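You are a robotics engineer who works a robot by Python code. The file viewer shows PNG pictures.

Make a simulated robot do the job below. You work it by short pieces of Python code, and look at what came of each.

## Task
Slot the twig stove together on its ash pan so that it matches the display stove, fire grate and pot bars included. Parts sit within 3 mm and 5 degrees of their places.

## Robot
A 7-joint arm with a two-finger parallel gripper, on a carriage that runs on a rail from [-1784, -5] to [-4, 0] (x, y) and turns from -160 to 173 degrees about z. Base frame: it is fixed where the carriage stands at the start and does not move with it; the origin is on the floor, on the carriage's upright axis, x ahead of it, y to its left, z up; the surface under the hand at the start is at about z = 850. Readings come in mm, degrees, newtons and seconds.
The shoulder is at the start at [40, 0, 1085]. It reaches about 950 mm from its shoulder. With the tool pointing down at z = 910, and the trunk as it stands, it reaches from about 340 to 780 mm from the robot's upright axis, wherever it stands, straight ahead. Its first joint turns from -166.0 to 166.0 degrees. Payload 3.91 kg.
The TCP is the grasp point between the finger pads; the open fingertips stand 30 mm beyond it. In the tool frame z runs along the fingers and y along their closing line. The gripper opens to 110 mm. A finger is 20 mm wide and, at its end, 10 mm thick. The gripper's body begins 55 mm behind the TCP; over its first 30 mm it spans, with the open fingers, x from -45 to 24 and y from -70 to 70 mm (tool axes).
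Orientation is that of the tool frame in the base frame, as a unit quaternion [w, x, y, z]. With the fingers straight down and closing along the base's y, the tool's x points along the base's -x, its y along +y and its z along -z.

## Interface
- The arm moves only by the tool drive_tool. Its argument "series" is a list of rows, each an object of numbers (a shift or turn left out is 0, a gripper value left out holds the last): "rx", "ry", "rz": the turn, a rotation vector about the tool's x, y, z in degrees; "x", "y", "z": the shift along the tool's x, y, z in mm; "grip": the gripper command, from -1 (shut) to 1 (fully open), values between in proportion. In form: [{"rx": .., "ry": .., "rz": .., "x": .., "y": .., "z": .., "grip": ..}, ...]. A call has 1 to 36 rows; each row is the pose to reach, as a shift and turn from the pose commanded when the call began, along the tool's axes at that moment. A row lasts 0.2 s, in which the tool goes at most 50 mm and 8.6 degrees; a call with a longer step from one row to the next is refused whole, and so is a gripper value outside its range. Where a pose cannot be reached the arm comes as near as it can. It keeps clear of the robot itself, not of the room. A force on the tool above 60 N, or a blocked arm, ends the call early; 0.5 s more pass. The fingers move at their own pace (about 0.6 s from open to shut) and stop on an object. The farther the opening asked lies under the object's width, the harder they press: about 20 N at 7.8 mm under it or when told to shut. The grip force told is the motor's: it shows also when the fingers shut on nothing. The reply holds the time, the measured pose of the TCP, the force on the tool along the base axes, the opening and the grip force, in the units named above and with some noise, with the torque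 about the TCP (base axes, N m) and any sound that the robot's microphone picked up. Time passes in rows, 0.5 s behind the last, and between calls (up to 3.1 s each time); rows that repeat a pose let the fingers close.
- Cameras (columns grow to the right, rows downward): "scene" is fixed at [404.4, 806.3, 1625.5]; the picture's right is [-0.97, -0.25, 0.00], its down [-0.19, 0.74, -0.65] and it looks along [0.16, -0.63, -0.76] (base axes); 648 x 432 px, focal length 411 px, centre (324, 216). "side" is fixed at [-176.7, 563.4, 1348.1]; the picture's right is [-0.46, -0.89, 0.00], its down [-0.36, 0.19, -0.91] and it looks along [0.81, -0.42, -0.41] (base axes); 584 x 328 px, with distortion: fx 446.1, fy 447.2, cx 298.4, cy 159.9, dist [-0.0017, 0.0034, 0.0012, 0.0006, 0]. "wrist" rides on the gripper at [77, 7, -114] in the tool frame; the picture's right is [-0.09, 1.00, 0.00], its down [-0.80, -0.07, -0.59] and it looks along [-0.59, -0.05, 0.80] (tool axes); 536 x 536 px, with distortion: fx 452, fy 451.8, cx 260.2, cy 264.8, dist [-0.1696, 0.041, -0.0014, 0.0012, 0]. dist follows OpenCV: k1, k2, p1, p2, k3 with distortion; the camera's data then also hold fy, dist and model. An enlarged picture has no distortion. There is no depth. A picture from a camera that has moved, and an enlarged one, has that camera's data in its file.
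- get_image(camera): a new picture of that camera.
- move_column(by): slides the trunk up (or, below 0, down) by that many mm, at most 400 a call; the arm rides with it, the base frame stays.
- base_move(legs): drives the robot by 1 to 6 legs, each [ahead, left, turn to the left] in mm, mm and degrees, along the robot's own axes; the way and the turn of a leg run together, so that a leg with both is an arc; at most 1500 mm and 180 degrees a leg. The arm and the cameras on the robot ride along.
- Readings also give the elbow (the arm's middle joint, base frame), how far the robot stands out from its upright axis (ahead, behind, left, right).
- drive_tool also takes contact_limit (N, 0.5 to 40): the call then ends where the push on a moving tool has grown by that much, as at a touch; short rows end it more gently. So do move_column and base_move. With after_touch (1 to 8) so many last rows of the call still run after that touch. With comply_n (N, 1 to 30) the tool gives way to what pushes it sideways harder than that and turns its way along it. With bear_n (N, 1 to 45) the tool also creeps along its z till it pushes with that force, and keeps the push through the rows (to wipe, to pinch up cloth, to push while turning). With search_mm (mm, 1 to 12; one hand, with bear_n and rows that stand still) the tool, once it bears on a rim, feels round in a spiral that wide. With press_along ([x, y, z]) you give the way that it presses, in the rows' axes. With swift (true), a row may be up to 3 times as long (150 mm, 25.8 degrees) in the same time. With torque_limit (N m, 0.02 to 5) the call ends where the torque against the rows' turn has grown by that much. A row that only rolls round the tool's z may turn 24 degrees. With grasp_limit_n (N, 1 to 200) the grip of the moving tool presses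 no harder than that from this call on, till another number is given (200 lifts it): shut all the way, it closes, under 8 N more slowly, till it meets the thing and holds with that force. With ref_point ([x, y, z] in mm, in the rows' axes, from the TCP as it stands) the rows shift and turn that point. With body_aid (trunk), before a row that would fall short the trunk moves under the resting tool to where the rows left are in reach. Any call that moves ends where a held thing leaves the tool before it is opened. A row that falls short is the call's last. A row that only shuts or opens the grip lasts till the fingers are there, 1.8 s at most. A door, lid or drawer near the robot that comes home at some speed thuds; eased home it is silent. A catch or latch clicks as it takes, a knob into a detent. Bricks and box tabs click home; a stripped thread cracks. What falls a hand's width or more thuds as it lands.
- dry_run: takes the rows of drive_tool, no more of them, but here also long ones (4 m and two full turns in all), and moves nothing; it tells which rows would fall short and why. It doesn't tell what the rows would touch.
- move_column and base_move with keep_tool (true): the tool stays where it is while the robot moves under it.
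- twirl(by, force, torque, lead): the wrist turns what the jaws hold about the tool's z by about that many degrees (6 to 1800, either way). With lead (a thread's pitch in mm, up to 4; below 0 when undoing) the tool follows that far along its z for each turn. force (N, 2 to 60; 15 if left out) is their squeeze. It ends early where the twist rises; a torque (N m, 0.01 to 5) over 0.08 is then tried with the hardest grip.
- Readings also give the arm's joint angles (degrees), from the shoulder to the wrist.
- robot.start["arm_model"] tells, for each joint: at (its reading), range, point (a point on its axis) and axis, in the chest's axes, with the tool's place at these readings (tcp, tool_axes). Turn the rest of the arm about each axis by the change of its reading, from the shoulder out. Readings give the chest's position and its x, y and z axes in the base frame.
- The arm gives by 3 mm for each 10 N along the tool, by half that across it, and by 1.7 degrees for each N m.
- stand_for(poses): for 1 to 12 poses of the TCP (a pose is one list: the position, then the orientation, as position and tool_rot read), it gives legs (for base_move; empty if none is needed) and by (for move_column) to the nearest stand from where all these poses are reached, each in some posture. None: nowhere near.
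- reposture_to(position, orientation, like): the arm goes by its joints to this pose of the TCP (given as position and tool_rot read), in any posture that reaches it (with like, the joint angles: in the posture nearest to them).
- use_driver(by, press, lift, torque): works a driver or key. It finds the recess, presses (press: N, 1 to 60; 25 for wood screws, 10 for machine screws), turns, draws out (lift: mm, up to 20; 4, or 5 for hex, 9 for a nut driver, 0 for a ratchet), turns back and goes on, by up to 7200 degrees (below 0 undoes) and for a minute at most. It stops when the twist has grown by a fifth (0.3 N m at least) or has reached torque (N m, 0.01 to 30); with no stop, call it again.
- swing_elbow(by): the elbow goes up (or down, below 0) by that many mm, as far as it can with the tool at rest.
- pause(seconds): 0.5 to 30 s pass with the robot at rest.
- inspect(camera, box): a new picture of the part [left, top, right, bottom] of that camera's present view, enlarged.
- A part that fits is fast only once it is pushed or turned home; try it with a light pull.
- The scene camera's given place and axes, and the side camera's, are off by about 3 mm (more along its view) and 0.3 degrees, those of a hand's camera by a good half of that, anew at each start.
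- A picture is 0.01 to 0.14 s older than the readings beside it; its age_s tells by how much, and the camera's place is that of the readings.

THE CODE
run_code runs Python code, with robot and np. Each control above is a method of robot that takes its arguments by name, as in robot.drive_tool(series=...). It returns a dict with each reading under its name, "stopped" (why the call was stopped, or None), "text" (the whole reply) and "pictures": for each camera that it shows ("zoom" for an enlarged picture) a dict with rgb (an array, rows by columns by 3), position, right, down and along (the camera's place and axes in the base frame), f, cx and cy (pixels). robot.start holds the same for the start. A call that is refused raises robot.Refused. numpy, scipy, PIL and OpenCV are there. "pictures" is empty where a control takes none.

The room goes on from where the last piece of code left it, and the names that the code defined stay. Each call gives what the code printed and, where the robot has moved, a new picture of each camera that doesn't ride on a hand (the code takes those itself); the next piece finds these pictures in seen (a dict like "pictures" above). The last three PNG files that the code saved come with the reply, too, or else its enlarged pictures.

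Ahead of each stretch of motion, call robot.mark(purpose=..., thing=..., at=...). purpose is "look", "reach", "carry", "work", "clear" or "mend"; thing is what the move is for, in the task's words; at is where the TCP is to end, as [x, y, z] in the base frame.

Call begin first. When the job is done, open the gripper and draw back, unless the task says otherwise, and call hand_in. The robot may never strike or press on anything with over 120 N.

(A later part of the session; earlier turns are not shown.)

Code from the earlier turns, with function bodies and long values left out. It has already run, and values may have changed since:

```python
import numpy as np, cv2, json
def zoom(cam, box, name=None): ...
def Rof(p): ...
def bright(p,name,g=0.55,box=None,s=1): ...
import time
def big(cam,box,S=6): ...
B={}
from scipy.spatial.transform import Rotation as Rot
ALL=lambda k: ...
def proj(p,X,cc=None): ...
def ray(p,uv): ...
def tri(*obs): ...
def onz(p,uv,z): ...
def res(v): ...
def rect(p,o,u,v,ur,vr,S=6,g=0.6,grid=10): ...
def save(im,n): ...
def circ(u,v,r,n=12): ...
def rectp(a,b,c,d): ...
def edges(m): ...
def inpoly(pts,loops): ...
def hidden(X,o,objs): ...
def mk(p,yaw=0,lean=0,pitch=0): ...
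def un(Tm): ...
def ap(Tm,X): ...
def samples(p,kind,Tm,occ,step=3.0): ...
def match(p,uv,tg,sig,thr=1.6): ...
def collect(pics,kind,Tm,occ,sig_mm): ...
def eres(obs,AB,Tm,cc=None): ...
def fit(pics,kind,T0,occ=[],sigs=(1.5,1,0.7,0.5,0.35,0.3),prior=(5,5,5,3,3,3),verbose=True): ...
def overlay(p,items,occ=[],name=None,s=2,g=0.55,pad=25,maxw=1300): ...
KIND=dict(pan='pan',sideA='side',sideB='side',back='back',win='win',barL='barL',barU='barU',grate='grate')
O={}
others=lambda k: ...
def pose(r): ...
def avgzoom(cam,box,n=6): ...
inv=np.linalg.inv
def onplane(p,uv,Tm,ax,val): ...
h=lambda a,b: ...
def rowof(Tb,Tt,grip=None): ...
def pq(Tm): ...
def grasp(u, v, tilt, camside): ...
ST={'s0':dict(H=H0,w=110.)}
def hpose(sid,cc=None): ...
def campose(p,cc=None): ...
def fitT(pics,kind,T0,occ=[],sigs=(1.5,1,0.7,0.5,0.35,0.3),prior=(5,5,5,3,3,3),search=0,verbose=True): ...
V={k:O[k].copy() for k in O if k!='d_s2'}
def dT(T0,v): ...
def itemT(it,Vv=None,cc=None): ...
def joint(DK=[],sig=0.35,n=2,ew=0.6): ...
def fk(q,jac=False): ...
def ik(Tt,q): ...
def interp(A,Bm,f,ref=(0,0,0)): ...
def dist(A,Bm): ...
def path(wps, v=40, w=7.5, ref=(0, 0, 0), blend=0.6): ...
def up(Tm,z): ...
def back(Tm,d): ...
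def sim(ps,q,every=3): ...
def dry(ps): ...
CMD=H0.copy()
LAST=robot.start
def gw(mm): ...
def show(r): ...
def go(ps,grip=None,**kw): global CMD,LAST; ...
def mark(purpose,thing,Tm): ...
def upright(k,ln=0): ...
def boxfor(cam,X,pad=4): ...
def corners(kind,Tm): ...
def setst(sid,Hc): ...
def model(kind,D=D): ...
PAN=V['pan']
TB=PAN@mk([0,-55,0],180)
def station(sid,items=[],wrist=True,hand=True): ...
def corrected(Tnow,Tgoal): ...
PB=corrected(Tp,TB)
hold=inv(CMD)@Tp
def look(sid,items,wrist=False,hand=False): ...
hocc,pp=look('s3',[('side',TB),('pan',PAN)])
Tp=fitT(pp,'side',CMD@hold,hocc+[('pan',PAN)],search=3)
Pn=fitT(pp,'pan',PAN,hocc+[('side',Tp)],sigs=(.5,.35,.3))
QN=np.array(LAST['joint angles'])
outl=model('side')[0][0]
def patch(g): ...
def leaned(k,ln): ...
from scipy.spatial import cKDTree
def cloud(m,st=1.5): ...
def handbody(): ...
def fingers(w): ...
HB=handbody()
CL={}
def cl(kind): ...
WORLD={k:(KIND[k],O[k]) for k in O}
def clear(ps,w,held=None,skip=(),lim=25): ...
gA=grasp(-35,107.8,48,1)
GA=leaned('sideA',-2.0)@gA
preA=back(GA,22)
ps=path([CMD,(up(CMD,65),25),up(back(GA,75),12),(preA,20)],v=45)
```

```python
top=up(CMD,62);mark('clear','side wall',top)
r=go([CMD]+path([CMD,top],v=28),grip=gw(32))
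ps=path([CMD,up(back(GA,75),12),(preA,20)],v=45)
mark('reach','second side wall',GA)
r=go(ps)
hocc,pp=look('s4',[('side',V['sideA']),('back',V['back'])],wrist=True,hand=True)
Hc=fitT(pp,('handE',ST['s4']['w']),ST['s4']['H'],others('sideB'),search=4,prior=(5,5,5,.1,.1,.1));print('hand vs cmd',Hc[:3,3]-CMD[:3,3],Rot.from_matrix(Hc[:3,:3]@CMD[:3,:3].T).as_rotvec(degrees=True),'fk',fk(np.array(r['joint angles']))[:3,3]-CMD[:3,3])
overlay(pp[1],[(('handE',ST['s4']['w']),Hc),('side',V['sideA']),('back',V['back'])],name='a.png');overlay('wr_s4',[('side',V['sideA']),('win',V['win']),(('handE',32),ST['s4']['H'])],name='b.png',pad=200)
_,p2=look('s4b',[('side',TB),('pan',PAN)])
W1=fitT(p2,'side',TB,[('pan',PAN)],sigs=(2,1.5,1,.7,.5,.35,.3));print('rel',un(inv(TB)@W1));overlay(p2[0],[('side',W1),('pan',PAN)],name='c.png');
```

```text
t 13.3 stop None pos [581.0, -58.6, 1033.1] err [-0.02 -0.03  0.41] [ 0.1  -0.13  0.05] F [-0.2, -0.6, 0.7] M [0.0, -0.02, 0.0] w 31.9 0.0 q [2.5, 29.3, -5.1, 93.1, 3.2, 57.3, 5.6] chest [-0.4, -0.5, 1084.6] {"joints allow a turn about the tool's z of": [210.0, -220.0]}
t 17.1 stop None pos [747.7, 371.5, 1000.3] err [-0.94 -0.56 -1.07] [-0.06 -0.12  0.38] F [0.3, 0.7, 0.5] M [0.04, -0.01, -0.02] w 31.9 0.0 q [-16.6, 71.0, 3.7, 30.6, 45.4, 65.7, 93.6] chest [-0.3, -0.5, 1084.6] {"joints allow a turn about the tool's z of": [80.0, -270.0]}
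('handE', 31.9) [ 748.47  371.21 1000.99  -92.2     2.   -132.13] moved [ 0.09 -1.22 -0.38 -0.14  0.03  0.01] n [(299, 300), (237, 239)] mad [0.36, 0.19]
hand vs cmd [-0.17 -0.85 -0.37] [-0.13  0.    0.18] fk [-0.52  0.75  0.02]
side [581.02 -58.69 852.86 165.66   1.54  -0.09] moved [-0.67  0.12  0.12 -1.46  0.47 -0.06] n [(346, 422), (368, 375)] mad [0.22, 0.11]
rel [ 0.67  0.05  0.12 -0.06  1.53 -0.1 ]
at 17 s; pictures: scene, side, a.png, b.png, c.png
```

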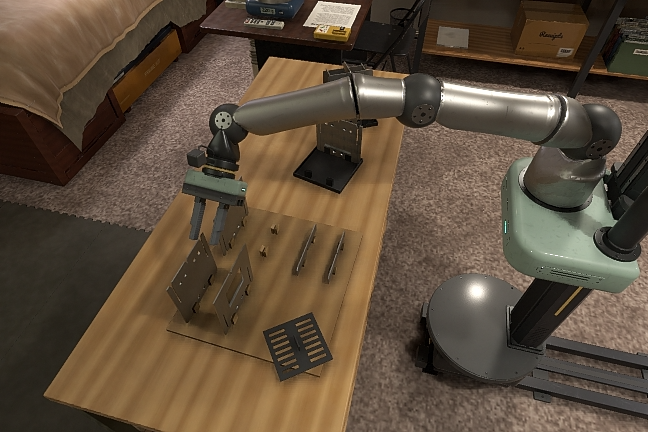

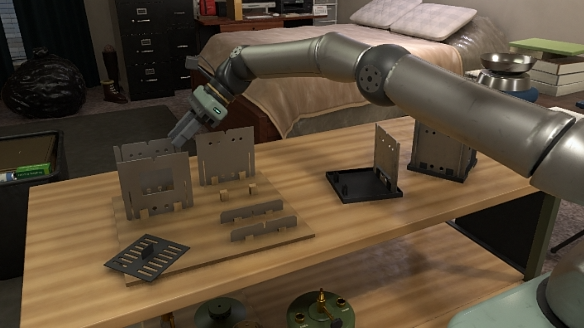

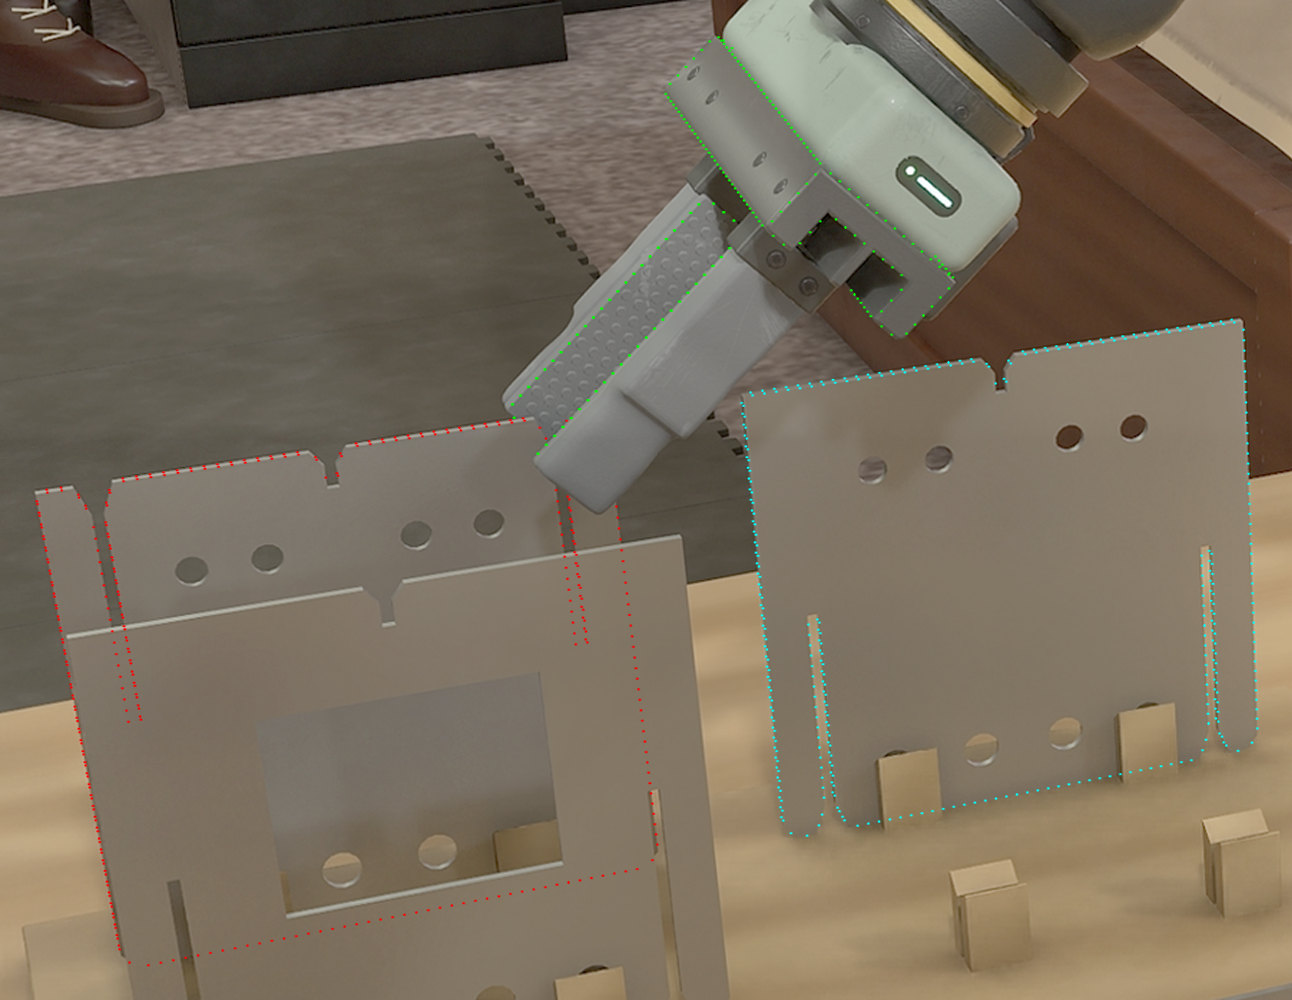

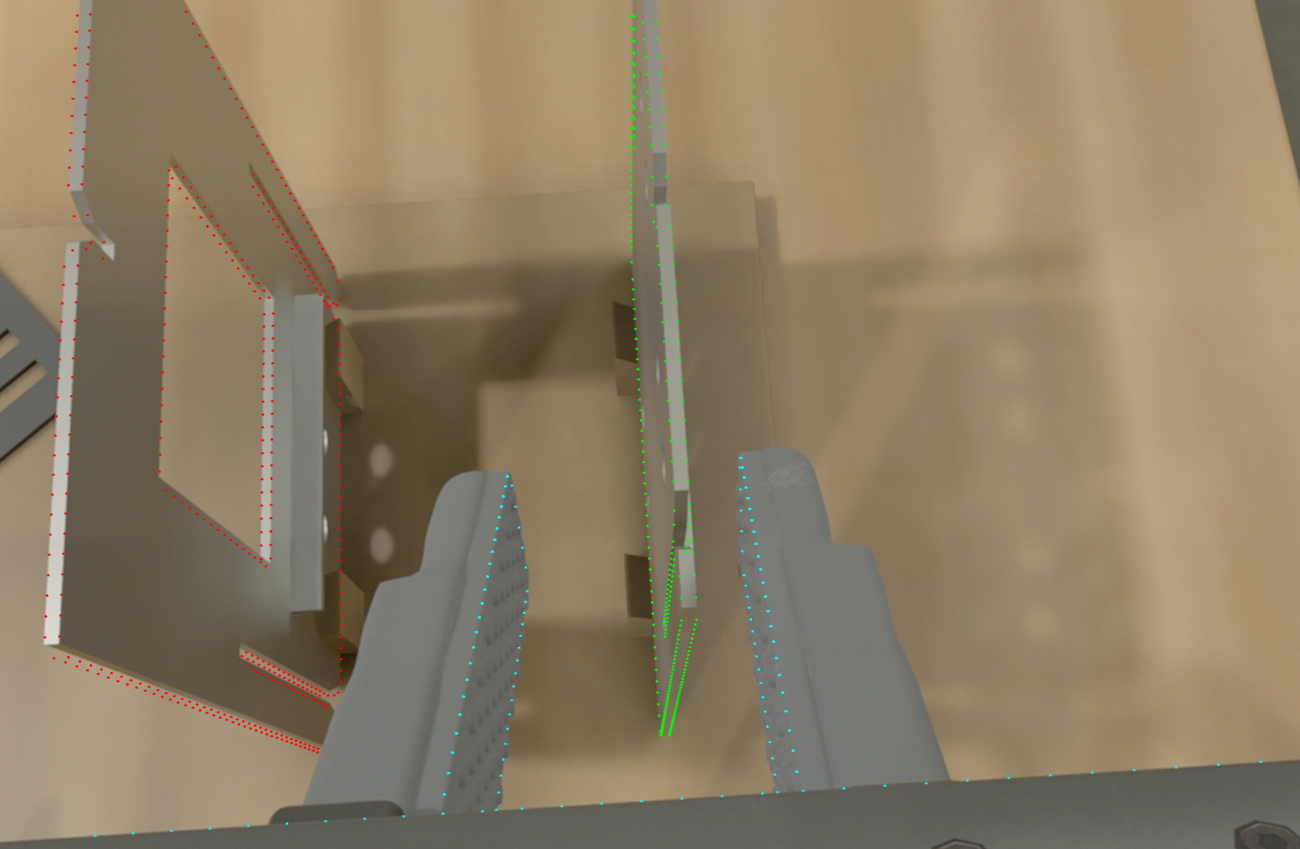

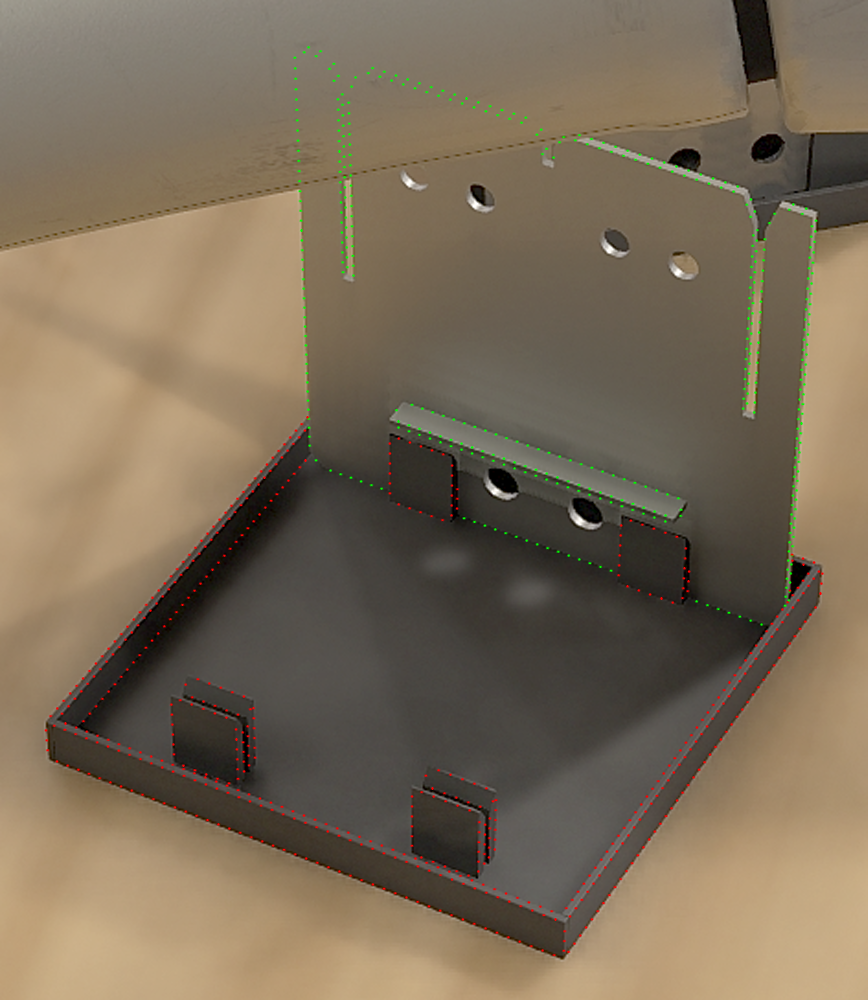

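```python
WORLD['sideB']=('side',W1)
gA=grasp(-31,108.2,48,1);GA=leaned('sideA',-2.0)@gA
print(np.linalg.norm(ap(GA,[0,0,-205])-[39.7,-.5,1085]))
ps=path([CMD,GA],v=5,blend=0.3);clear(ps,30);print(dry(ps))
mark('reach','second side wall',GA)
r=go(ps,contact_limit=5)
if not r['stopped']:
    r=go([CMD],grip=-1)
hocc,pp=look('s5',[('side',V['sideA']),('back',V['back'])],wrist=True,hand=True)
Hc=fitT(pp,('handE',ST['s5']['w']),ST['s5']['H'],others('sideB'),search=4,prior=(5,5,5,.1,.1,.1));print('hand vs cmd',Hc[:3,3]-CMD[:3,3],Rot.from_matrix(Hc[:3,:3]@CMD[:3,:3].T).as_rotvec(degrees=True))
wocc=lambda *sk:[v for k,v in WORLD.items() if k not in sk]
Tp=fitT(pp,'side',CMD@inv(gA),hocc+wocc('sideA'),search=2);Tb=fitT(pp,'back',V['back'],hocc+wocc('back'),sigs=(.5,.3))
overlay(pp[1],[('side',Tp),('back',Tb)],hocc+wocc('sideA','back'),name='a.png',pad=120);bright(B['wr_s5'],'b.png')
```

```text
740.5100912830251
clear(6 rows): ['fing-sideA 6.2@2', 'body-back 3.4@5', 'fing-back 21.8@0']
every row is in reach
t 18.7 stop None pos [749.5, 392.5, 986.5] err [-0.49  0.13 -0.55] [-0.06 -0.12  0.38] F [0.6, 0.6, -0.1] M [0.0, 0.0, 0.06] w 31.9 0.1 q [-18.3, 75.8, 3.2, 23.2, 44.8, 66.5, 96.5] chest [-0.4, -0.5, 1084.6] {"joints allow a turn about the tool's z of": [70.0, -270.0]}
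t 19.3 stop None pos [749.7, 392.6, 987.0] err [-0.29  0.23 -0.05] [-0.02 -0.11 -0.06] F [1.1, 0.2, -0.8] M [0.11, -0.05, -0.01] w 1.5 20.4 q [-18.3, 75.2, 3.3, 24.4, 44.9, 65.8, 96.3] chest [-0.2, -0.5, 1084.6] {'mean force': [0.12, 0.11, 0.04], "joints allow a turn about the tool's z of": [70.0, -270.0]}
('handE', 1.5) [ 749.76  391.3   986.28  -92.28    2.22 -131.98] moved [-0.14 -0.96 -0.46 -0.   -0.16  0.15] n [(221, 234), (216, 234)] mad [0.32, 0.31]
hand vs cmd [-0.23 -1.07 -0.77] [ 0.01 -0.22  0.11]
side [756.83 445.36 858.91  87.6   -2.18   0.03] moved [ 0.15 -0.07  0.05 -0.04 -0.18 -0.01] n [(252, 272), (202, 202)] mad [0.07, 0.09]
back [749.22 275.73 858.84  87.63  -1.15  -0.02] moved [-0.11  0.09 -0.01  0.02  0.04  0.02] n [(146, 149), (327, 331)] mad [0.1, 0.23]
at 19 s; pictures: scene, side, a.png, b.png
```

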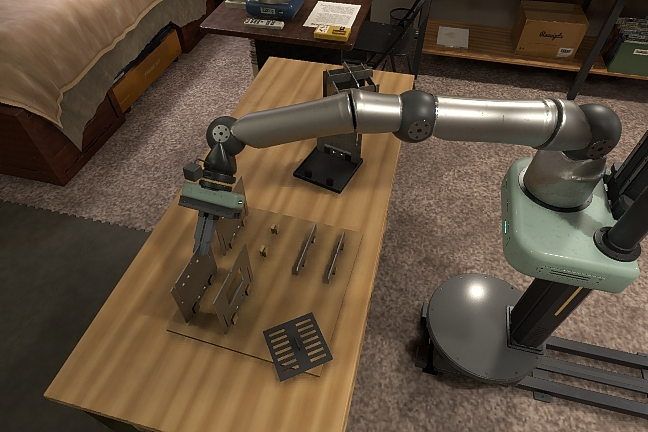

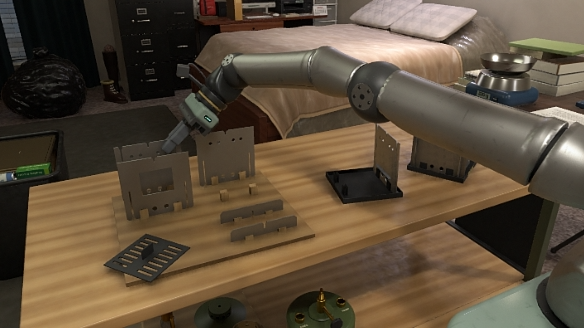

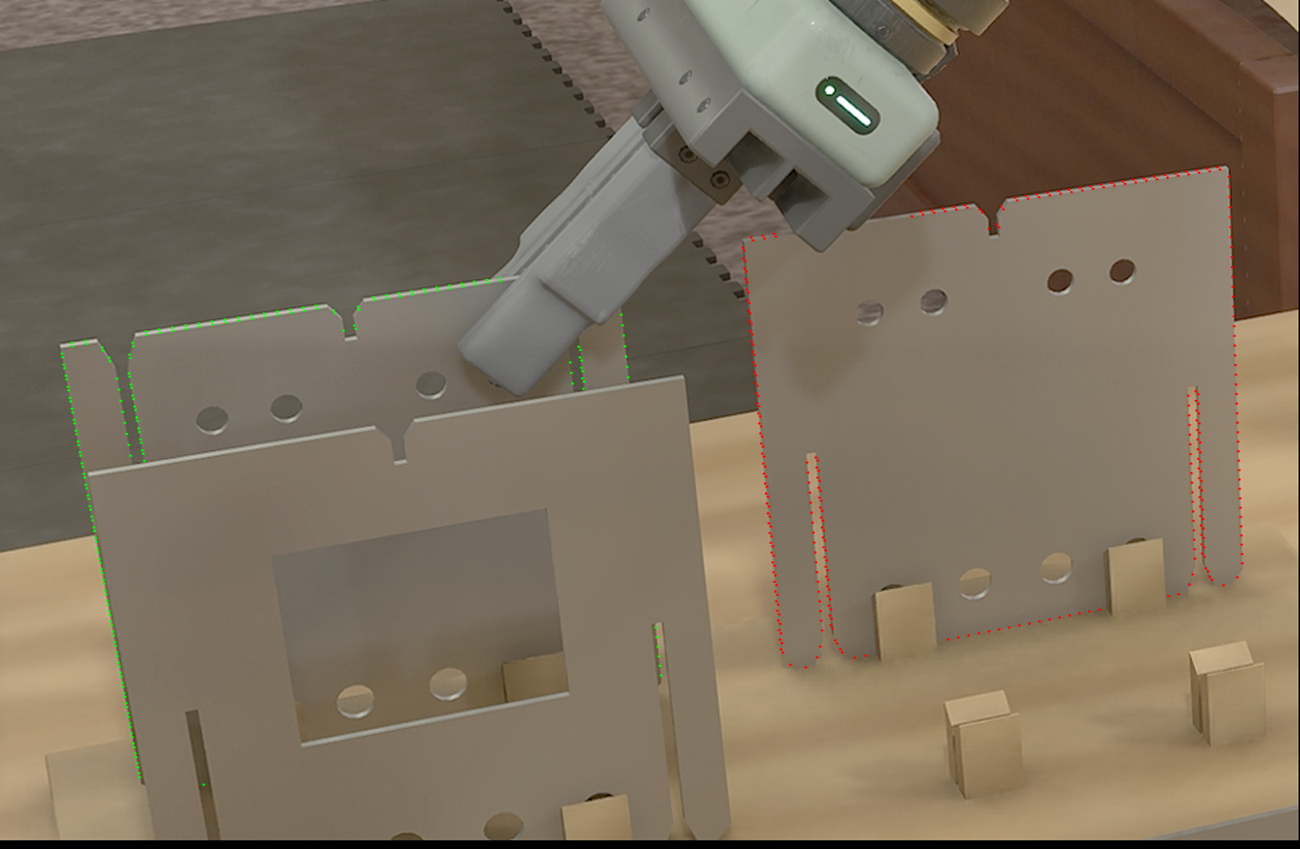

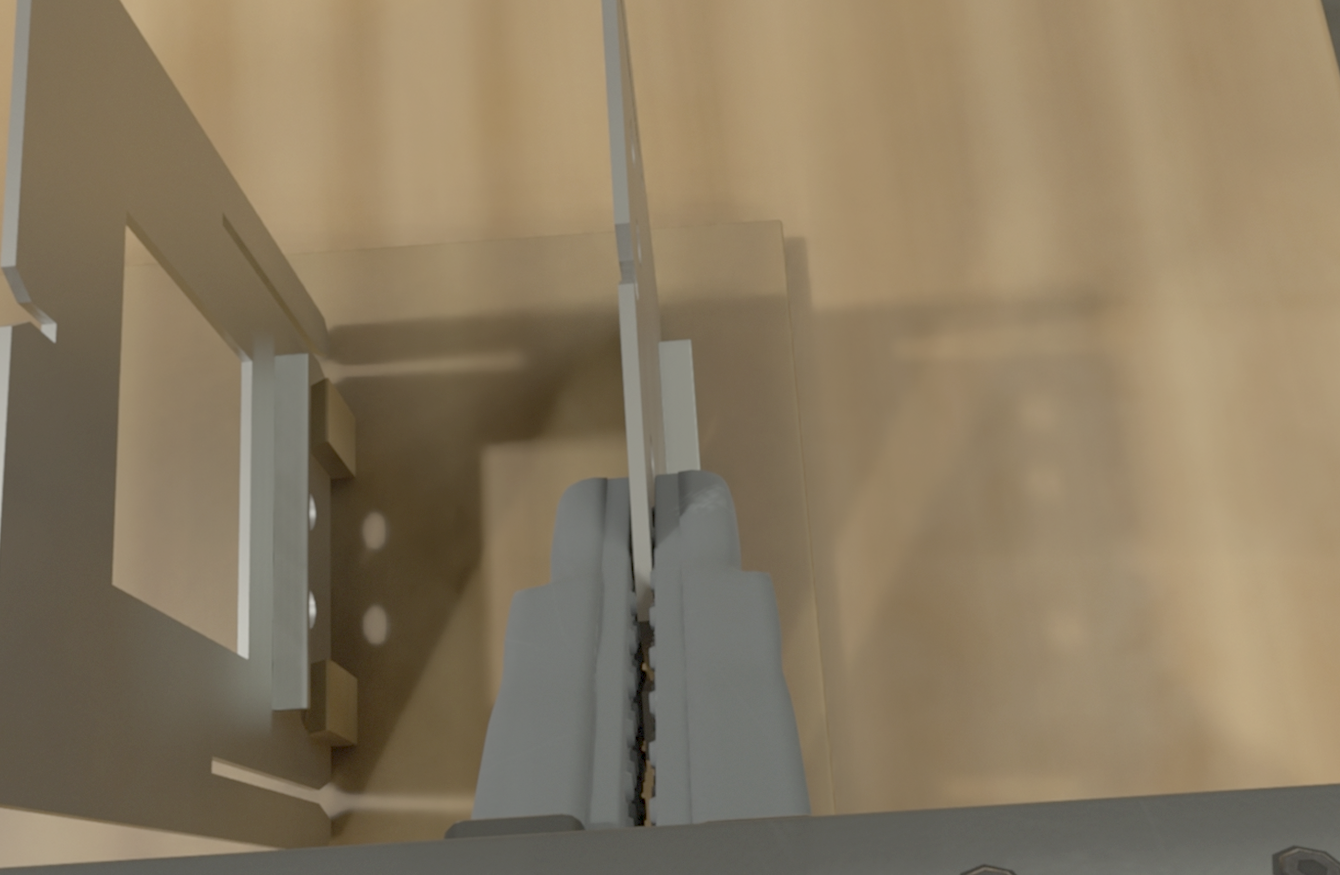

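```python
QN=np.array(LAST['joint angles']);holdA=inv(CMD)@Tp;gA2=inv(holdA)
TA=PAN@mk([0,55,0]);L0=Tp@mk([-6,0,32])@gA2
def simq(ps,q,start,sub=3):
    qs=[q];err=0
    for a,b in zip([start]+ps[:-1],ps):
        for f in np.arange(1,sub+1)/sub: q,e,an=ik(interp(a,b,f),q);err=max(err,e,an)
        qs.append(q)
    return np.array(qs),err
def carryA(x):
    return path([L0,mk([716,395,915],87.6)@gA2,mk([700,275,915],75)@gA2,mk([x[0],x[1],x[2]],x[3])@gA2,up(TA,50)@gA2,(up(TA,31)@gA2,14)],v=34,w=6,ref=(0,0,-205))
best=[];t=time.time()
for az in(8,14,20):
  for rr in(400,420,440,460,480):
    for dz in(915,940):
        a=np.radians(az);x=[40+(rr+205)*np.cos(a),(rr+205)*np.sin(a),dz,az]
        ps=carryA(x);qs,err=simq(ps,ik(L0,QN)[0],L0,2);best.append((np.abs(np.diff(qs,axis=0)).max().round(1),np.abs(np.diff(qs,axis=0)).sum().round(),az,rr,dz,len(ps),qs[-1].round(),np.abs(qs[:,6]).max().round(),round(err,2)))
for b in sorted(best,key=lambda b:b[1])[:14]: print(b)
print(time.time()-t)
```

```text
(np.float64(12.8), np.float64(439.0), 14, 480, 940, 23, array([  3.,  20.,  20., 129.,  65., -30., 135.]), np.float64(135.0), np.float64(0.02))
(np.float64(12.8), np.float64(440.0), 20, 480, 940, 23, array([  1.,  20.,  17., 129.,  64., -29., 136.]), np.float64(136.0), np.float64(0.02))
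(np.float64(12.8), np.float64(448.0), 8, 480, 940, 23, array([  6.,  20.,  24., 129.,  65., -31., 134.]), np.float64(134.0), np.float64(0.02))
(np.float64(25.0), np.float64(564.0), 20, 480, 915, 23, array([-67.,  33., -62., 129., 160.,  10.,  57.]), np.float64(98.0), np.float64(0.02))
(np.float64(23.3), np.float64(565.0), 14, 480, 915, 23, array([-67.,  33., -61., 129., 160.,  10.,  57.]), np.float64(98.0), np.float64(0.02))
(np.float64(20.4), np.float64(567.0), 8, 480, 915, 23, array([-67.,  33., -61., 129., 160.,  10.,  56.]), np.float64(98.0), np.float64(0.03))
(np.float64(16.5), np.float64(571.0), 8, 460, 915, 23, array([-66.,  33., -60., 129., 164.,  10.,  52.]), np.float64(98.0), np.float64(0.02))
(np.float64(20.1), np.float64(573.0), 8, 460, 940, 23, array([-67.,  34., -63., 129., 155.,  10.,  62.]), np.float64(98.0), np.float64(0.02))
(np.float64(20.2), np.float64(576.0), 14, 460, 915, 23, array([-66.,  33., -60., 129., 164.,  10.,  52.]), np.float64(98.0), np.float64(0.02))
(np.float64(18.3), np.float64(578.0), 8, 440, 940, 23, array([-66.,  33., -61., 129., 161.,  10.,  55.]), np.float64(98.0), np.float64(0.02))
(np.float64(20.4), np.float64(578.0), 14, 440, 940, 23, array([-66.,  33., -61., 129., 161.,  10.,  55.]), np.float64(98.0), np.float64(0.02))
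(np.float64(20.5), np.float64(579.0), 14, 460, 940, 23, array([-67.,  34., -63., 129., 154.,  10.,  63.]), np.float64(98.0), np.float64(0.02))
(np.float64(21.6), np.float64(580.0), 20, 440, 940, 23, array([-66.,  33., -61., 129., 161.,  10.,  55.]), np.float64(98.0), np.float64(0.02))
(np.float64(24.3), np.float64(580.0), 20, 460, 915, 23, array([-66.,  33., -60., 129., 164.,  10.,  52.]), np.float64(98.0), np.float64(0.02))
2.8371379375457764
at 19 s; pictures: none, as the robot has not moved
```

```python
def carryA(az,rr,dz):
    a=np.radians(az)
    return path([L0,mk([718,398,920],87.6)@gA2,mk([700,275,945],72)@gA2,mk([40+(rr+205)*np.cos(a),(rr+205)*np.sin(a),dz],az)@gA2,up(TA,58)@gA2,(up(TA,31)@gA2,14)],v=34,w=6,ref=(0,0,-205))
for rr,dz in[(480,945),(480,955),(485,960),(490,965),(500,975)]:
    ps=carryA(12,rr,dz);qs,err=simq(ps,ik(L0,QN)[0],L0,3);print(rr,dz,np.abs(np.diff(qs,axis=0)).max(0).round(1),qs[-1].round(),err)
ps=carryA(12,485,960);qs,err=simq(ps,ik(L0,QN)[0],L0,3);print(qs.round())
lift=path([CMD,L0],v=9,blend=0.4);print([np.linalg.norm(ap(p,[0,0,-205])-[39.7,-.5,1085]).round(1) for p in lift+ps[:4]])
clear(lift+ps,2,('side',holdA),skip=('sideA',));print(dry(lift+ps))
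mark('carry','second side wall',TA@gA2)
r=go(lift)
hocc,pp=look('s6',[('side',CMD@holdA)])
Tp=fitT(pp,'side',CMD@holdA,hocc+wocc('sideA'),search=3);print('slip',un(inv(CMD@holdA)@Tp))
overlay(pp[0],[('side',Tp)],hocc+wocc('sideA'),name='a.png',pad=40);
```

```text
480 945 [ 7.1  7.2  9.1 12.   4.   7.9  6.4] [ -4.  19.  12. 129.  64. -27. 137.] 0.015517591461608993
480 955 [ 4.3  7.2  4.4 12.   4.4  6.6  5.5] [-16.  19.  -1. 129.  62. -24. 141.] 0.015517591461608993
485 960 [ 5.2  7.2  5.6 12.   4.8  6.1  6.5] [-23.  19.  -9. 129.  60. -22. 144.] 0.015517591461608993
490 965 [ 5.7  7.2  6.2 12.   5.1  5.6  7.1] [-29.  19. -16. 129.  58. -20. 147.] 0.015517591461608993
500 975 [ 5.8  7.2  6.5 12.1  5.3  5.1  8.2] [-37.  20. -25. 129.  54. -17. 153.] 0.01679533805639723
[[-18.  73.   3.  25.  45.  68.  98.]
 [-17.  68.   4.  33.  45.  66.  95.]
 [-15.  61.   5.  45.  46.  64.  92.]
 [-13.  55.   5.  55.  48.  61.  89.]
 [-10.  50.   5.  64.  50.  57.  87.]
 [ -8.  45.   5.  72.  52.  54.  85.]
 [ -5.  41.   5.  78.  54.  52.  84.]
 [ -5.  38.   5.  82.  56.  48.  85.]
 [ -5.  37.   4.  85.  58.  43.  87.]
 [ -6.  35.   3.  88.  60.  38.  89.]
 [ -7.  33.   3.  90.  61.  33.  91.]
 [ -8.  32.   2.  93.  63.  29.  94.]
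 [ -9.  30.   1.  95.  64.  24.  96.]
 [-10.  28.  -0.  98.  65.  19. 100.]
 [-12.  27.  -2. 100.  66.  15. 103.]
 [-15.  25.  -5. 102.  66.  11. 108.]
 [-19.  24.  -9. 105.  64.   8. 115.]
 [-24.  23. -15. 108.  64.   5. 121.]
 [-25.  21. -15. 112.  66.  -1. 122.]
 [-24.  19. -13. 117.  67.  -7. 125.]
 [-25.  17. -12. 122.  68. -13. 129.]
 [-25.  16. -12. 126.  69. -18. 132.]
 [-25.  17. -11. 128.  66. -20. 137.]
 [-23.  18. -10. 129.  62. -21. 142.]
 [-23.  19.  -9. 129.  60. -22. 144.]]
[np.float64(740.3), np.float64(740.0), np.float64(739.8), np.float64(739.6), np.float64(739.6), np.float64(731.8), np.float64(713.5), np.float64(692.1), np.float64(668.2)]
clear(29 rows): ['held-pan 9.7@28', 'body-back 4.8@0', 'fing-back 21.7@0', 'held-back 0.1@13', 'held-rack0 0.1@3']
every row is in reach
t 20.6 stop None pos [749.5, 385.0, 1018.1] err [ 0.98 -1.44 -0.93] [-0.05  0.08 -0.06] F [-0.2, 0.0, -2.7] M [-0.12, 0.0, 0.0] w 1.6 19.9 q [-17.9, 72.6, 3.1, 24.6, 44.4, 67.9, 98.0] chest [-0.1, -0.5, 1084.5] {"joints allow a turn about the tool's z of": [70.0, -270.0]}
side [755.73 438.4  890.76  87.51  -1.95   0.13] moved [ 0.36 -1.03 -0.13 -0.09  0.24 -0.1 ] n [(277, 289), (250, 250)] mad [0.07, 0.13]
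slip [-1.02 -0.4  -0.14 -0.09  0.24  0.1 ]
at 21 s; pictures: scene, side, a.png
```

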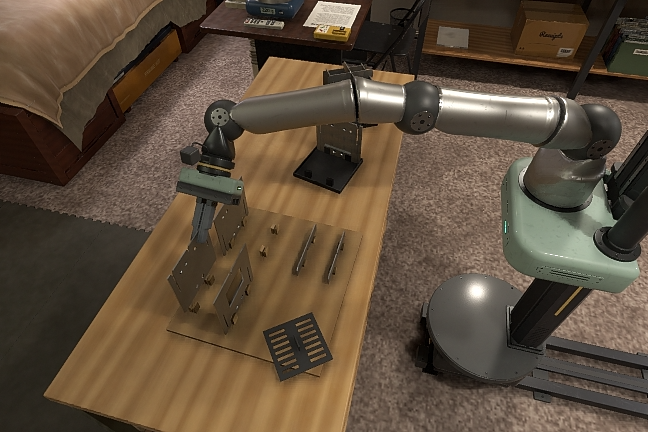

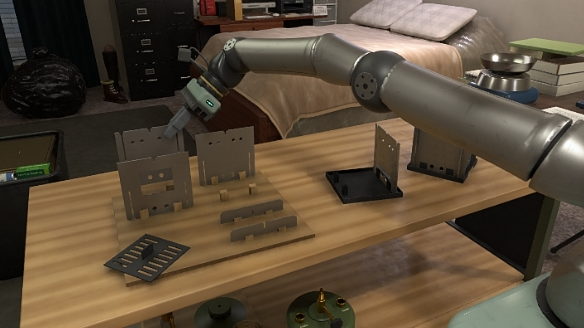

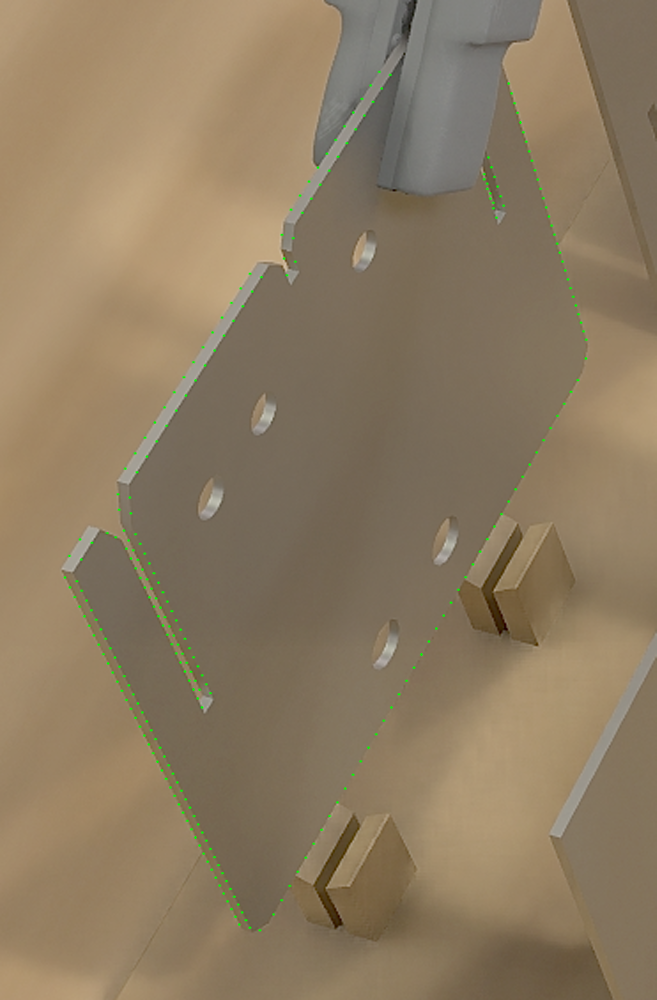

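```python
QN=np.array(LAST['joint angles']);holdA=inv(CMD)@Tp;gA2=inv(holdA);ref=holdA[:3,3]
def carryA(az,rr,dz):
    a=np.radians(az)
    return path([CMD,(mk([718,425,912],87.6)@gA2,24),mk([700,300,945],84)@gA2,mk([665,205,958],48)@gA2,mk([40+(rr+205)*np.cos(a),(rr+205)*np.sin(a),dz],az)@gA2,up(TA,58)@gA2,(up(TA,31)@gA2,14)],v=36,w=6.5,ref=ref)
for az,rr,dz in[(8,470,965),(8,460,975),(8,450,985),(10,450,990),(8,440,995)]:
    ps=carryA(az,rr,dz);qs,err=simq(ps,QN,CMD,3);print(az,rr,dz,np.abs(np.diff(qs,axis=0)).max(0).round(1),qs[-1].round(),err)
    clear(ps,2,('side',holdA),skip=('sideA',))
def carryA2(az,rr,dz):
    a=np.radians(az)
    return path([CMD,(mk([718,425,915],87.6)@gA2,24),mk([700,310,985],80)@gA2,mk([40+(rr+205)*np.cos(a),(rr+205)*np.sin(a),dz],az)@gA2,up(TA,75)@gA2,(up(TA,31)@gA2,18)],v=36,w=6.5,ref=ref)
for az,rr,dz in[(10,410,1010),(10,410,1025),(10,420,1010),(10,420,1020),(10,430,1010)]:
    ps=carryA2(az,rr,dz);qs,err=simq(ps,QN,CMD,3);print('B',az,rr,dz,np.abs(np.diff(qs,axis=0)).max(0).round(1),qs[-1].round(),err)
    clear(ps,2,('side',holdA),skip=('sideA',))
```

```text
8 470 965 [ 8.3  6.4  9.1 11.1  4.6  8.1  9.6] [-17.  19.  -2. 129.  62. -24. 141.] 0.008389009419312027
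clear(24 rows): ['held-pan 9.7@23', 'held-back 7.7@13', 'held-rack0 10.9@0']
8 460 975 [ 9.5  6.4 10.4 11.1  5.2  7.5 10.9] [-26.  19. -12. 129.  59. -21. 145.] 0.009030024101373409
clear(24 rows): ['held-pan 9.7@23', 'held-back 10.8@13', 'held-rack0 10.9@0']
8 450 985 [10.7  6.4 11.6 11.1  6.6  6.5 12.2] [-34.  20. -22. 129.  56. -18. 150.] 0.010423131755134145
clear(24 rows): ['held-pan 9.7@23', 'held-back 14.0@13', 'held-rack0 10.9@0']
10 450 990 [10.7  6.4 11.1 11.   8.3  6.  14.6] [-39.  21. -27. 129.  53. -17. 154.] 0.011882985329622826
clear(24 rows): ['held-pan 9.7@23', 'held-back 12.6@13', 'held-rack0 10.9@0']
8 440 995 [11.9  6.4 12.8 11.1  8.1  6.  13.7] [-41.  21. -29. 129.  52. -16. 156.] 0.014099240182498068
clear(24 rows): ['held-pan 9.7@23', 'held-back 17.2@13', 'held-rack0 10.9@0']
B 10 410 1010 [14.9  6.3 15.2 10.6 12.   5.8 17.5] [-52.  24. -43. 129.  39. -12. 172.] 0.015742944403902056
clear(24 rows): ['held-pan 9.7@23', 'held-back 24.2@1', 'held-rack0 11.1@0']
B 10 410 1025 [15.2  6.3 15.5 10.6 14.   5.7 19.3] [-52.  24. -43. 129.  38. -12. 172.] 0.019820982155175085
clear(24 rows): ['held-pan 9.7@23', 'held-back 24.2@1', 'held-rack0 11.1@0']
B 10 420 1010 [13.5  6.3 13.7 10.6 10.5  5.8 16.1] [-52.  24. -42. 129.  40. -12. 171.] 0.01256227418387554
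clear(24 rows): ['held-pan 9.7@23', 'held-back 21.6@12', 'held-rack0 11.1@0']
B 10 420 1020 [13.7  6.3 13.9 10.6 11.6  5.7 17.1] [-52.  24. -43. 129.  38. -12. 172.] 0.019820982155112774
clear(24 rows): ['held-pan 9.7@23', 'held-back 24.2@1', 'held-rack0 11.1@0']
B 10 430 1010 [12.3  6.3 12.5 10.6  9.2  5.7 14.9] [-51.  24. -41. 129.  40. -13. 170.] 0.019281764424689346
clear(24 rows): ['held-pan 9.7@23', 'held-back 17.0@12', 'held-rack0 11.1@0']
at 21 s; pictures: none, as the robot has not moved
```

```python
def carryX(x):
    return path([CMD,(mk([718,425,912],87.6)@gA2,24),mk([700,305,935],85)@gA2,mk(x[0:3],x[3])@gA2,mk(x[4:7],x[7])@gA2,up(TA,58)@gA2,(up(TA,31)@gA2,14)],v=36,w=6.5,ref=ref)
trb=cKDTree(np.vstack([ap(WORLD[k][1],cl(WORLD[k][0]))[::7] for k in('back','sideB','barU','win')]));hp=ap(holdA,cl('side')[::37])
rng=np.random.default_rng(0);x=np.array([650,185,945,52,690,60,955,8.]);bc=1e9;t=time.time()
while time.time()-t<40:
    y=x+(0 if bc==1e9 else rng.normal(size=8)*[10,10,7,4,10,12,7,3]*(rng.random(8)<.5))
    ps=carryX(y);qs,err=simq(ps,QN,CMD,2);dmin=min(trb.query(ap(p,hp),distance_upper_bound=40)[0].min() for p in ps[6:])
    c=(np.diff(qs,axis=0)**2).sum()+3*(np.diff(qs,2,axis=0)**2).sum()+20*max(0,30-dmin)**2+60*len(ps)+(qs[-1,2]+3)**2+2*sum(dist(a@holdA,b@holdA)[0] for a,b in zip(ps[:-1],ps[1:]))
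    if c<bc: bc,x=c,y
ps=carryX(x);qs,err=simq(ps,QN,CMD,3);print(x,bc);print(np.c_[qs[1:].round(),[un(p@holdA)[:4].round() for p in ps]])
clear(ps,2,('side',holdA),skip=('sideA',),lim=30);print(dry(ps))
```

```text
[655.98 160.27 897.36  37.78 710.91 102.26 926.03  -2.91] 10821.895673071009
[[-18.  69.   4.  32.  45.  66.  96. 747. 435. 896.  88.]
 [-17.  62.   5.  43.  46.  63.  93. 727. 428. 907.  88.]
 [-15.  58.   5.  51.  47.  62.  90. 715. 406. 916.  87.]
 [-12.  54.   6.  57.  48.  61.  87. 710. 373. 922.  86.]
 [ -9.  51.   6.  62.  48.  62.  84. 705. 339. 928.  86.]
 [ -6.  47.   6.  68.  49.  61.  82. 700. 308. 933.  84.]
 [ -4.  43.   6.  76.  52.  55.  80. 694. 286. 930.  79.]
 [ -3.  39.   6.  84.  56.  49.  79. 689. 267. 925.  73.]
 [ -1.  36.   7.  91.  60.  43.  77. 683. 248. 920.  66.]
 [ -0.  33.   7.  97.  65.  38.  75. 677. 229. 915.  60.]
 [  1.  30.   8. 103.  71.  32.  72. 671. 210. 910.  54.]
 [  3.  28.   9. 108.  78.  27.  69. 665. 191. 905.  48.]
 [  5.  26.  11. 113.  88.  23.  63. 659. 172. 900.  42.]
 [  5.  25.  11. 115.  98.  18.  57. 660. 157. 899.  35.]
 [  2.  24.  10. 116. 109.  14.  53. 668. 148. 904.  29.]
 [ -3.  23.   5. 115. 121.  11.  47. 676. 139. 908.  23.]
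 [-12.  23.  -3. 115. 132.   9.  43. 685. 130. 912.  17.]
 [-21.  24. -13. 114. 142.   7.  41. 693. 121. 917.  10.]
 [-31.  25. -23. 112. 149.   4.  42. 701. 112. 921.   4.]
 [-39.  27. -31. 110. 154.   1.  44. 706. 103. 925.  -2.]
 [-48.  28. -41. 115. 157.   2.  47. 684.  88. 922.  -6.]
 [-57.  28. -51. 120. 160.   4.  48. 652.  71. 917. -10.]
 [-65.  28. -60. 126. 163.   5.  49. 621.  54. 912. -13.]
 [-68.  30. -62. 128. 164.   7.  50. 609.  48. 902. -14.]
 [-66.  32. -61. 129. 164.   9.  51. 609.  48. 889. -14.]
 [-66.  33. -61. 129. 164.  10.  52. 609.  48. 884. -14.]]
clear(26 rows): ['held-pan 9.7@25', 'held-back 24.1@1', 'held-rack0 10.8@0']
every row is in reach
at 21 s; pictures: scene, side
```

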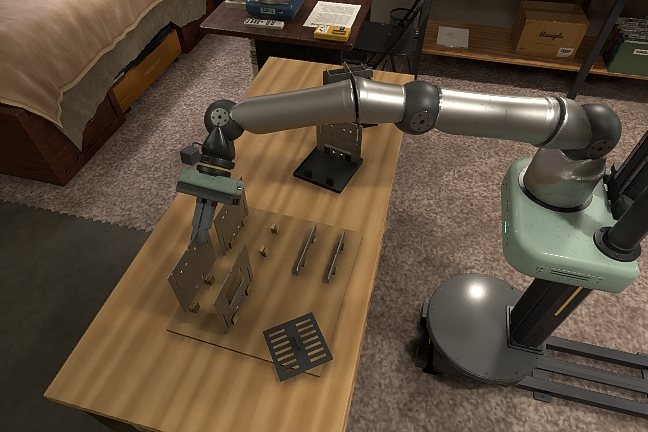

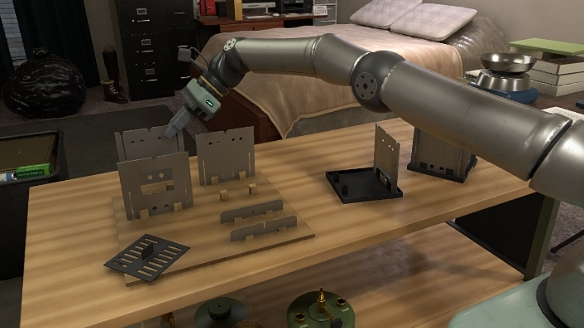

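```python
def carryX(x):
    return path([CMD,(mk([718,427,912],87.6)@gA2,24),mk([700,305,935],85)@gA2,mk(x[0:3],x[3],0,x[8])@gA2,mk(x[4:7],x[7],0,x[9])@gA2,up(TA,58)@gA2,(up(TA,31)@gA2,14)],v=36,w=6.5,ref=ref)
x=np.array([655,185,950,50,635,85,955,8.,3,7]);bc=1e9;t=time.time()
while time.time()-t<40:
    y=x+(0 if bc==1e9 else rng.normal(size=10)*[8,8,5,3,8,8,5,3,1.5,1.5]*(rng.random(10)<.4));y[8:]=np.clip(y[8:],0,10);y[[2,6]]=np.maximum(y[[2,6]],935)
    ps=carryX(y);qs,err=simq(ps,QN,CMD,2);dmin=min(trb.query(ap(p,hp),distance_upper_bound=40)[0].min() for p in ps[6:])
    c=(np.diff(qs,axis=0)**2).sum()+3*(np.diff(qs,2,axis=0)**2).sum()+20*max(0,30-dmin)**2+60*len(ps)+6*(qs[-1,2]+10)**2+2*sum(dist(a@holdA,b@holdA)[0] for a,b in zip(ps[:-1],ps[1:]))
    if c<bc: bc,x=c,y
ps=carryX(x);qs,err=simq(ps,QN,CMD,3);print(x,bc);print(np.c_[qs[1:].round(),[un(p@holdA).round() for p in ps]].astype(int))
clear(ps,2,('side',holdA),skip=('sideA',),lim=30);print(dry(ps))
```

```text
[663.9  194.29 954.92  51.35 633.2   77.98 935.     8.22  10.     5.18] 4723.440917892894
[[-18  69   4  32  45  66  96 747 436 896  88  -2   0]
 [-17  63   5  42  46  63  93 727 429 907  88   0   0]
 [-15  58   5  51  47  62  90 715 408 916  87   0   0]
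 [-12  54   6  57  48  61  87 710 375 922  86   0   0]
 [ -9  51   6  62  48  61  84 705 341 928  86   0   0]
 [ -6  48   6  67  49  61  82 700 309 934  84   0   0]
 [ -6  43   5  74  50  57  83 694 287 938  79   0   2]
 [ -6  39   3  80  51  53  86 688 267 942  73   1   3]
 [ -7  35   1  85  51  49  90 681 247 945  67   1   5]
 [ -8  32  -1  89  50  45  94 675 227 949  61   1   7]
 [-10  29  -3  93  49  41  99 668 208 953  55   0   9]
 [-12  26  -5  97  48  37 104 663 189 954  49   0  10]
 [-12  24  -6 101  50  32 106 658 172 951  43   0   9]
 [-12  21  -7 105  52  27 107 654 155 948  37   0   8]
 [-13  20  -7 109  54  22 110 649 139 945  31   0   8]
 [-14  18  -8 113  56  17 112 645 122 943  24   0   7]
 [-15  17  -9 116  57  12 115 640 105 940  18   0   6]
 [-17  16 -11 118  58   7 119 636  88 937  12   0   6]
 [-20  15 -13 121  60   2 123 631  75 932   6   0   5]
 [-22  15 -13 124  62  -5 126 624  67 926   0   0   3]
 [-23  15 -13 126  66 -11 129 618  59 920  -6   0   2]
 [-25  15 -12 127  69 -17 132 611  51 913 -12   0   1]
 [-25  17 -11 128  67 -20 137 609  48 902 -14   0   0]
 [-24  18 -10 129  62 -21 142 609  48 889 -14   0   0]
 [-23  19  -9 129  60 -22 144 609  48 884 -14   0   0]]
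clear(25 rows): ['held-pan 9.7@24', 'held-back 24.7@0', 'held-rack0 10.8@0']
every row is in reach
at 21 s; pictures: scene, side
```

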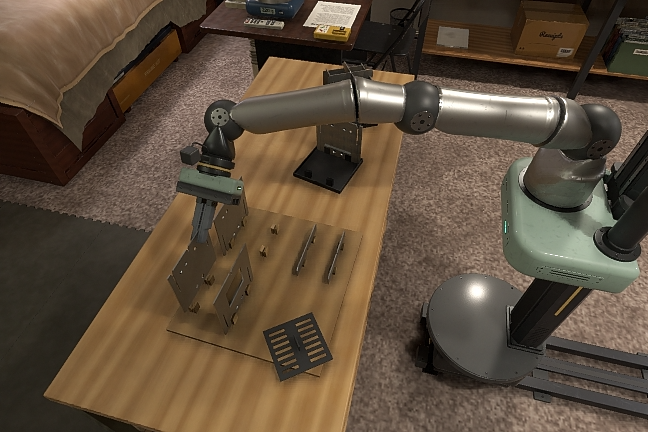

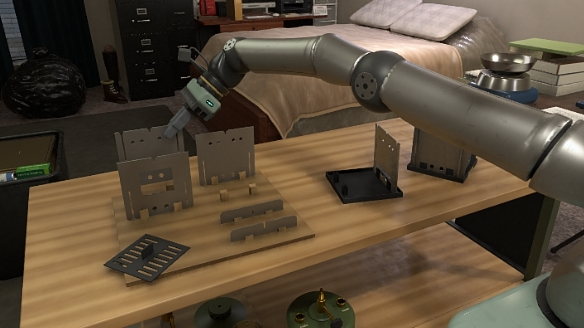

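```python
mark('carry','second side wall',TA@gA2)
r=go(ps)
hocc,pp=look('s7',[('side',CMD@holdA),('pan',PAN),('side',W1)],wrist=True)
Tp=fitT(pp,'side',CMD@holdA,hocc+wocc('sideA'),search=4);print('rel',un(inv(TA)@Tp))
overlay(pp[0],[('side',Tp),('pan',PAN),('side',W1)],hocc,name='a.png',pad=40);overlay(pp[1],[('side',Tp),('pan',PAN),('side',W1)],hocc,name='b.png',pad=40);bright(B['wr_s7'],'c.png')
```

```text
t 26.1 stop None pos [558.8, 61.5, 1011.8] err [ 0.72  0.17 -0.18] [ 0.1  -0.06 -0.01] F [-0.6, -0.4, -2.0] M [0.02, 0.15, -0.02] w 1.6 19.9 q [-21.4, 19.2, -7.4, 128.7, 60.0, -22.4, 143.9] chest [-0.3, -0.6, 1084.3] {"joints allow a turn about the tool's z of": [30.0, -360.0]}
side [611.21  47.64 883.44 -14.3    0.02  -0.06] moved [ 2.39 -0.15 -0.3   0.01 -0.06 -0.01] n [(298, 298), (172, 172)] mad [0.07, 0.09]
rel [ 2.36  0.44 30.7  -0.01  0.03 -0.05]
at 26 s; pictures: scene, side, a.png, b.png, c.png
```

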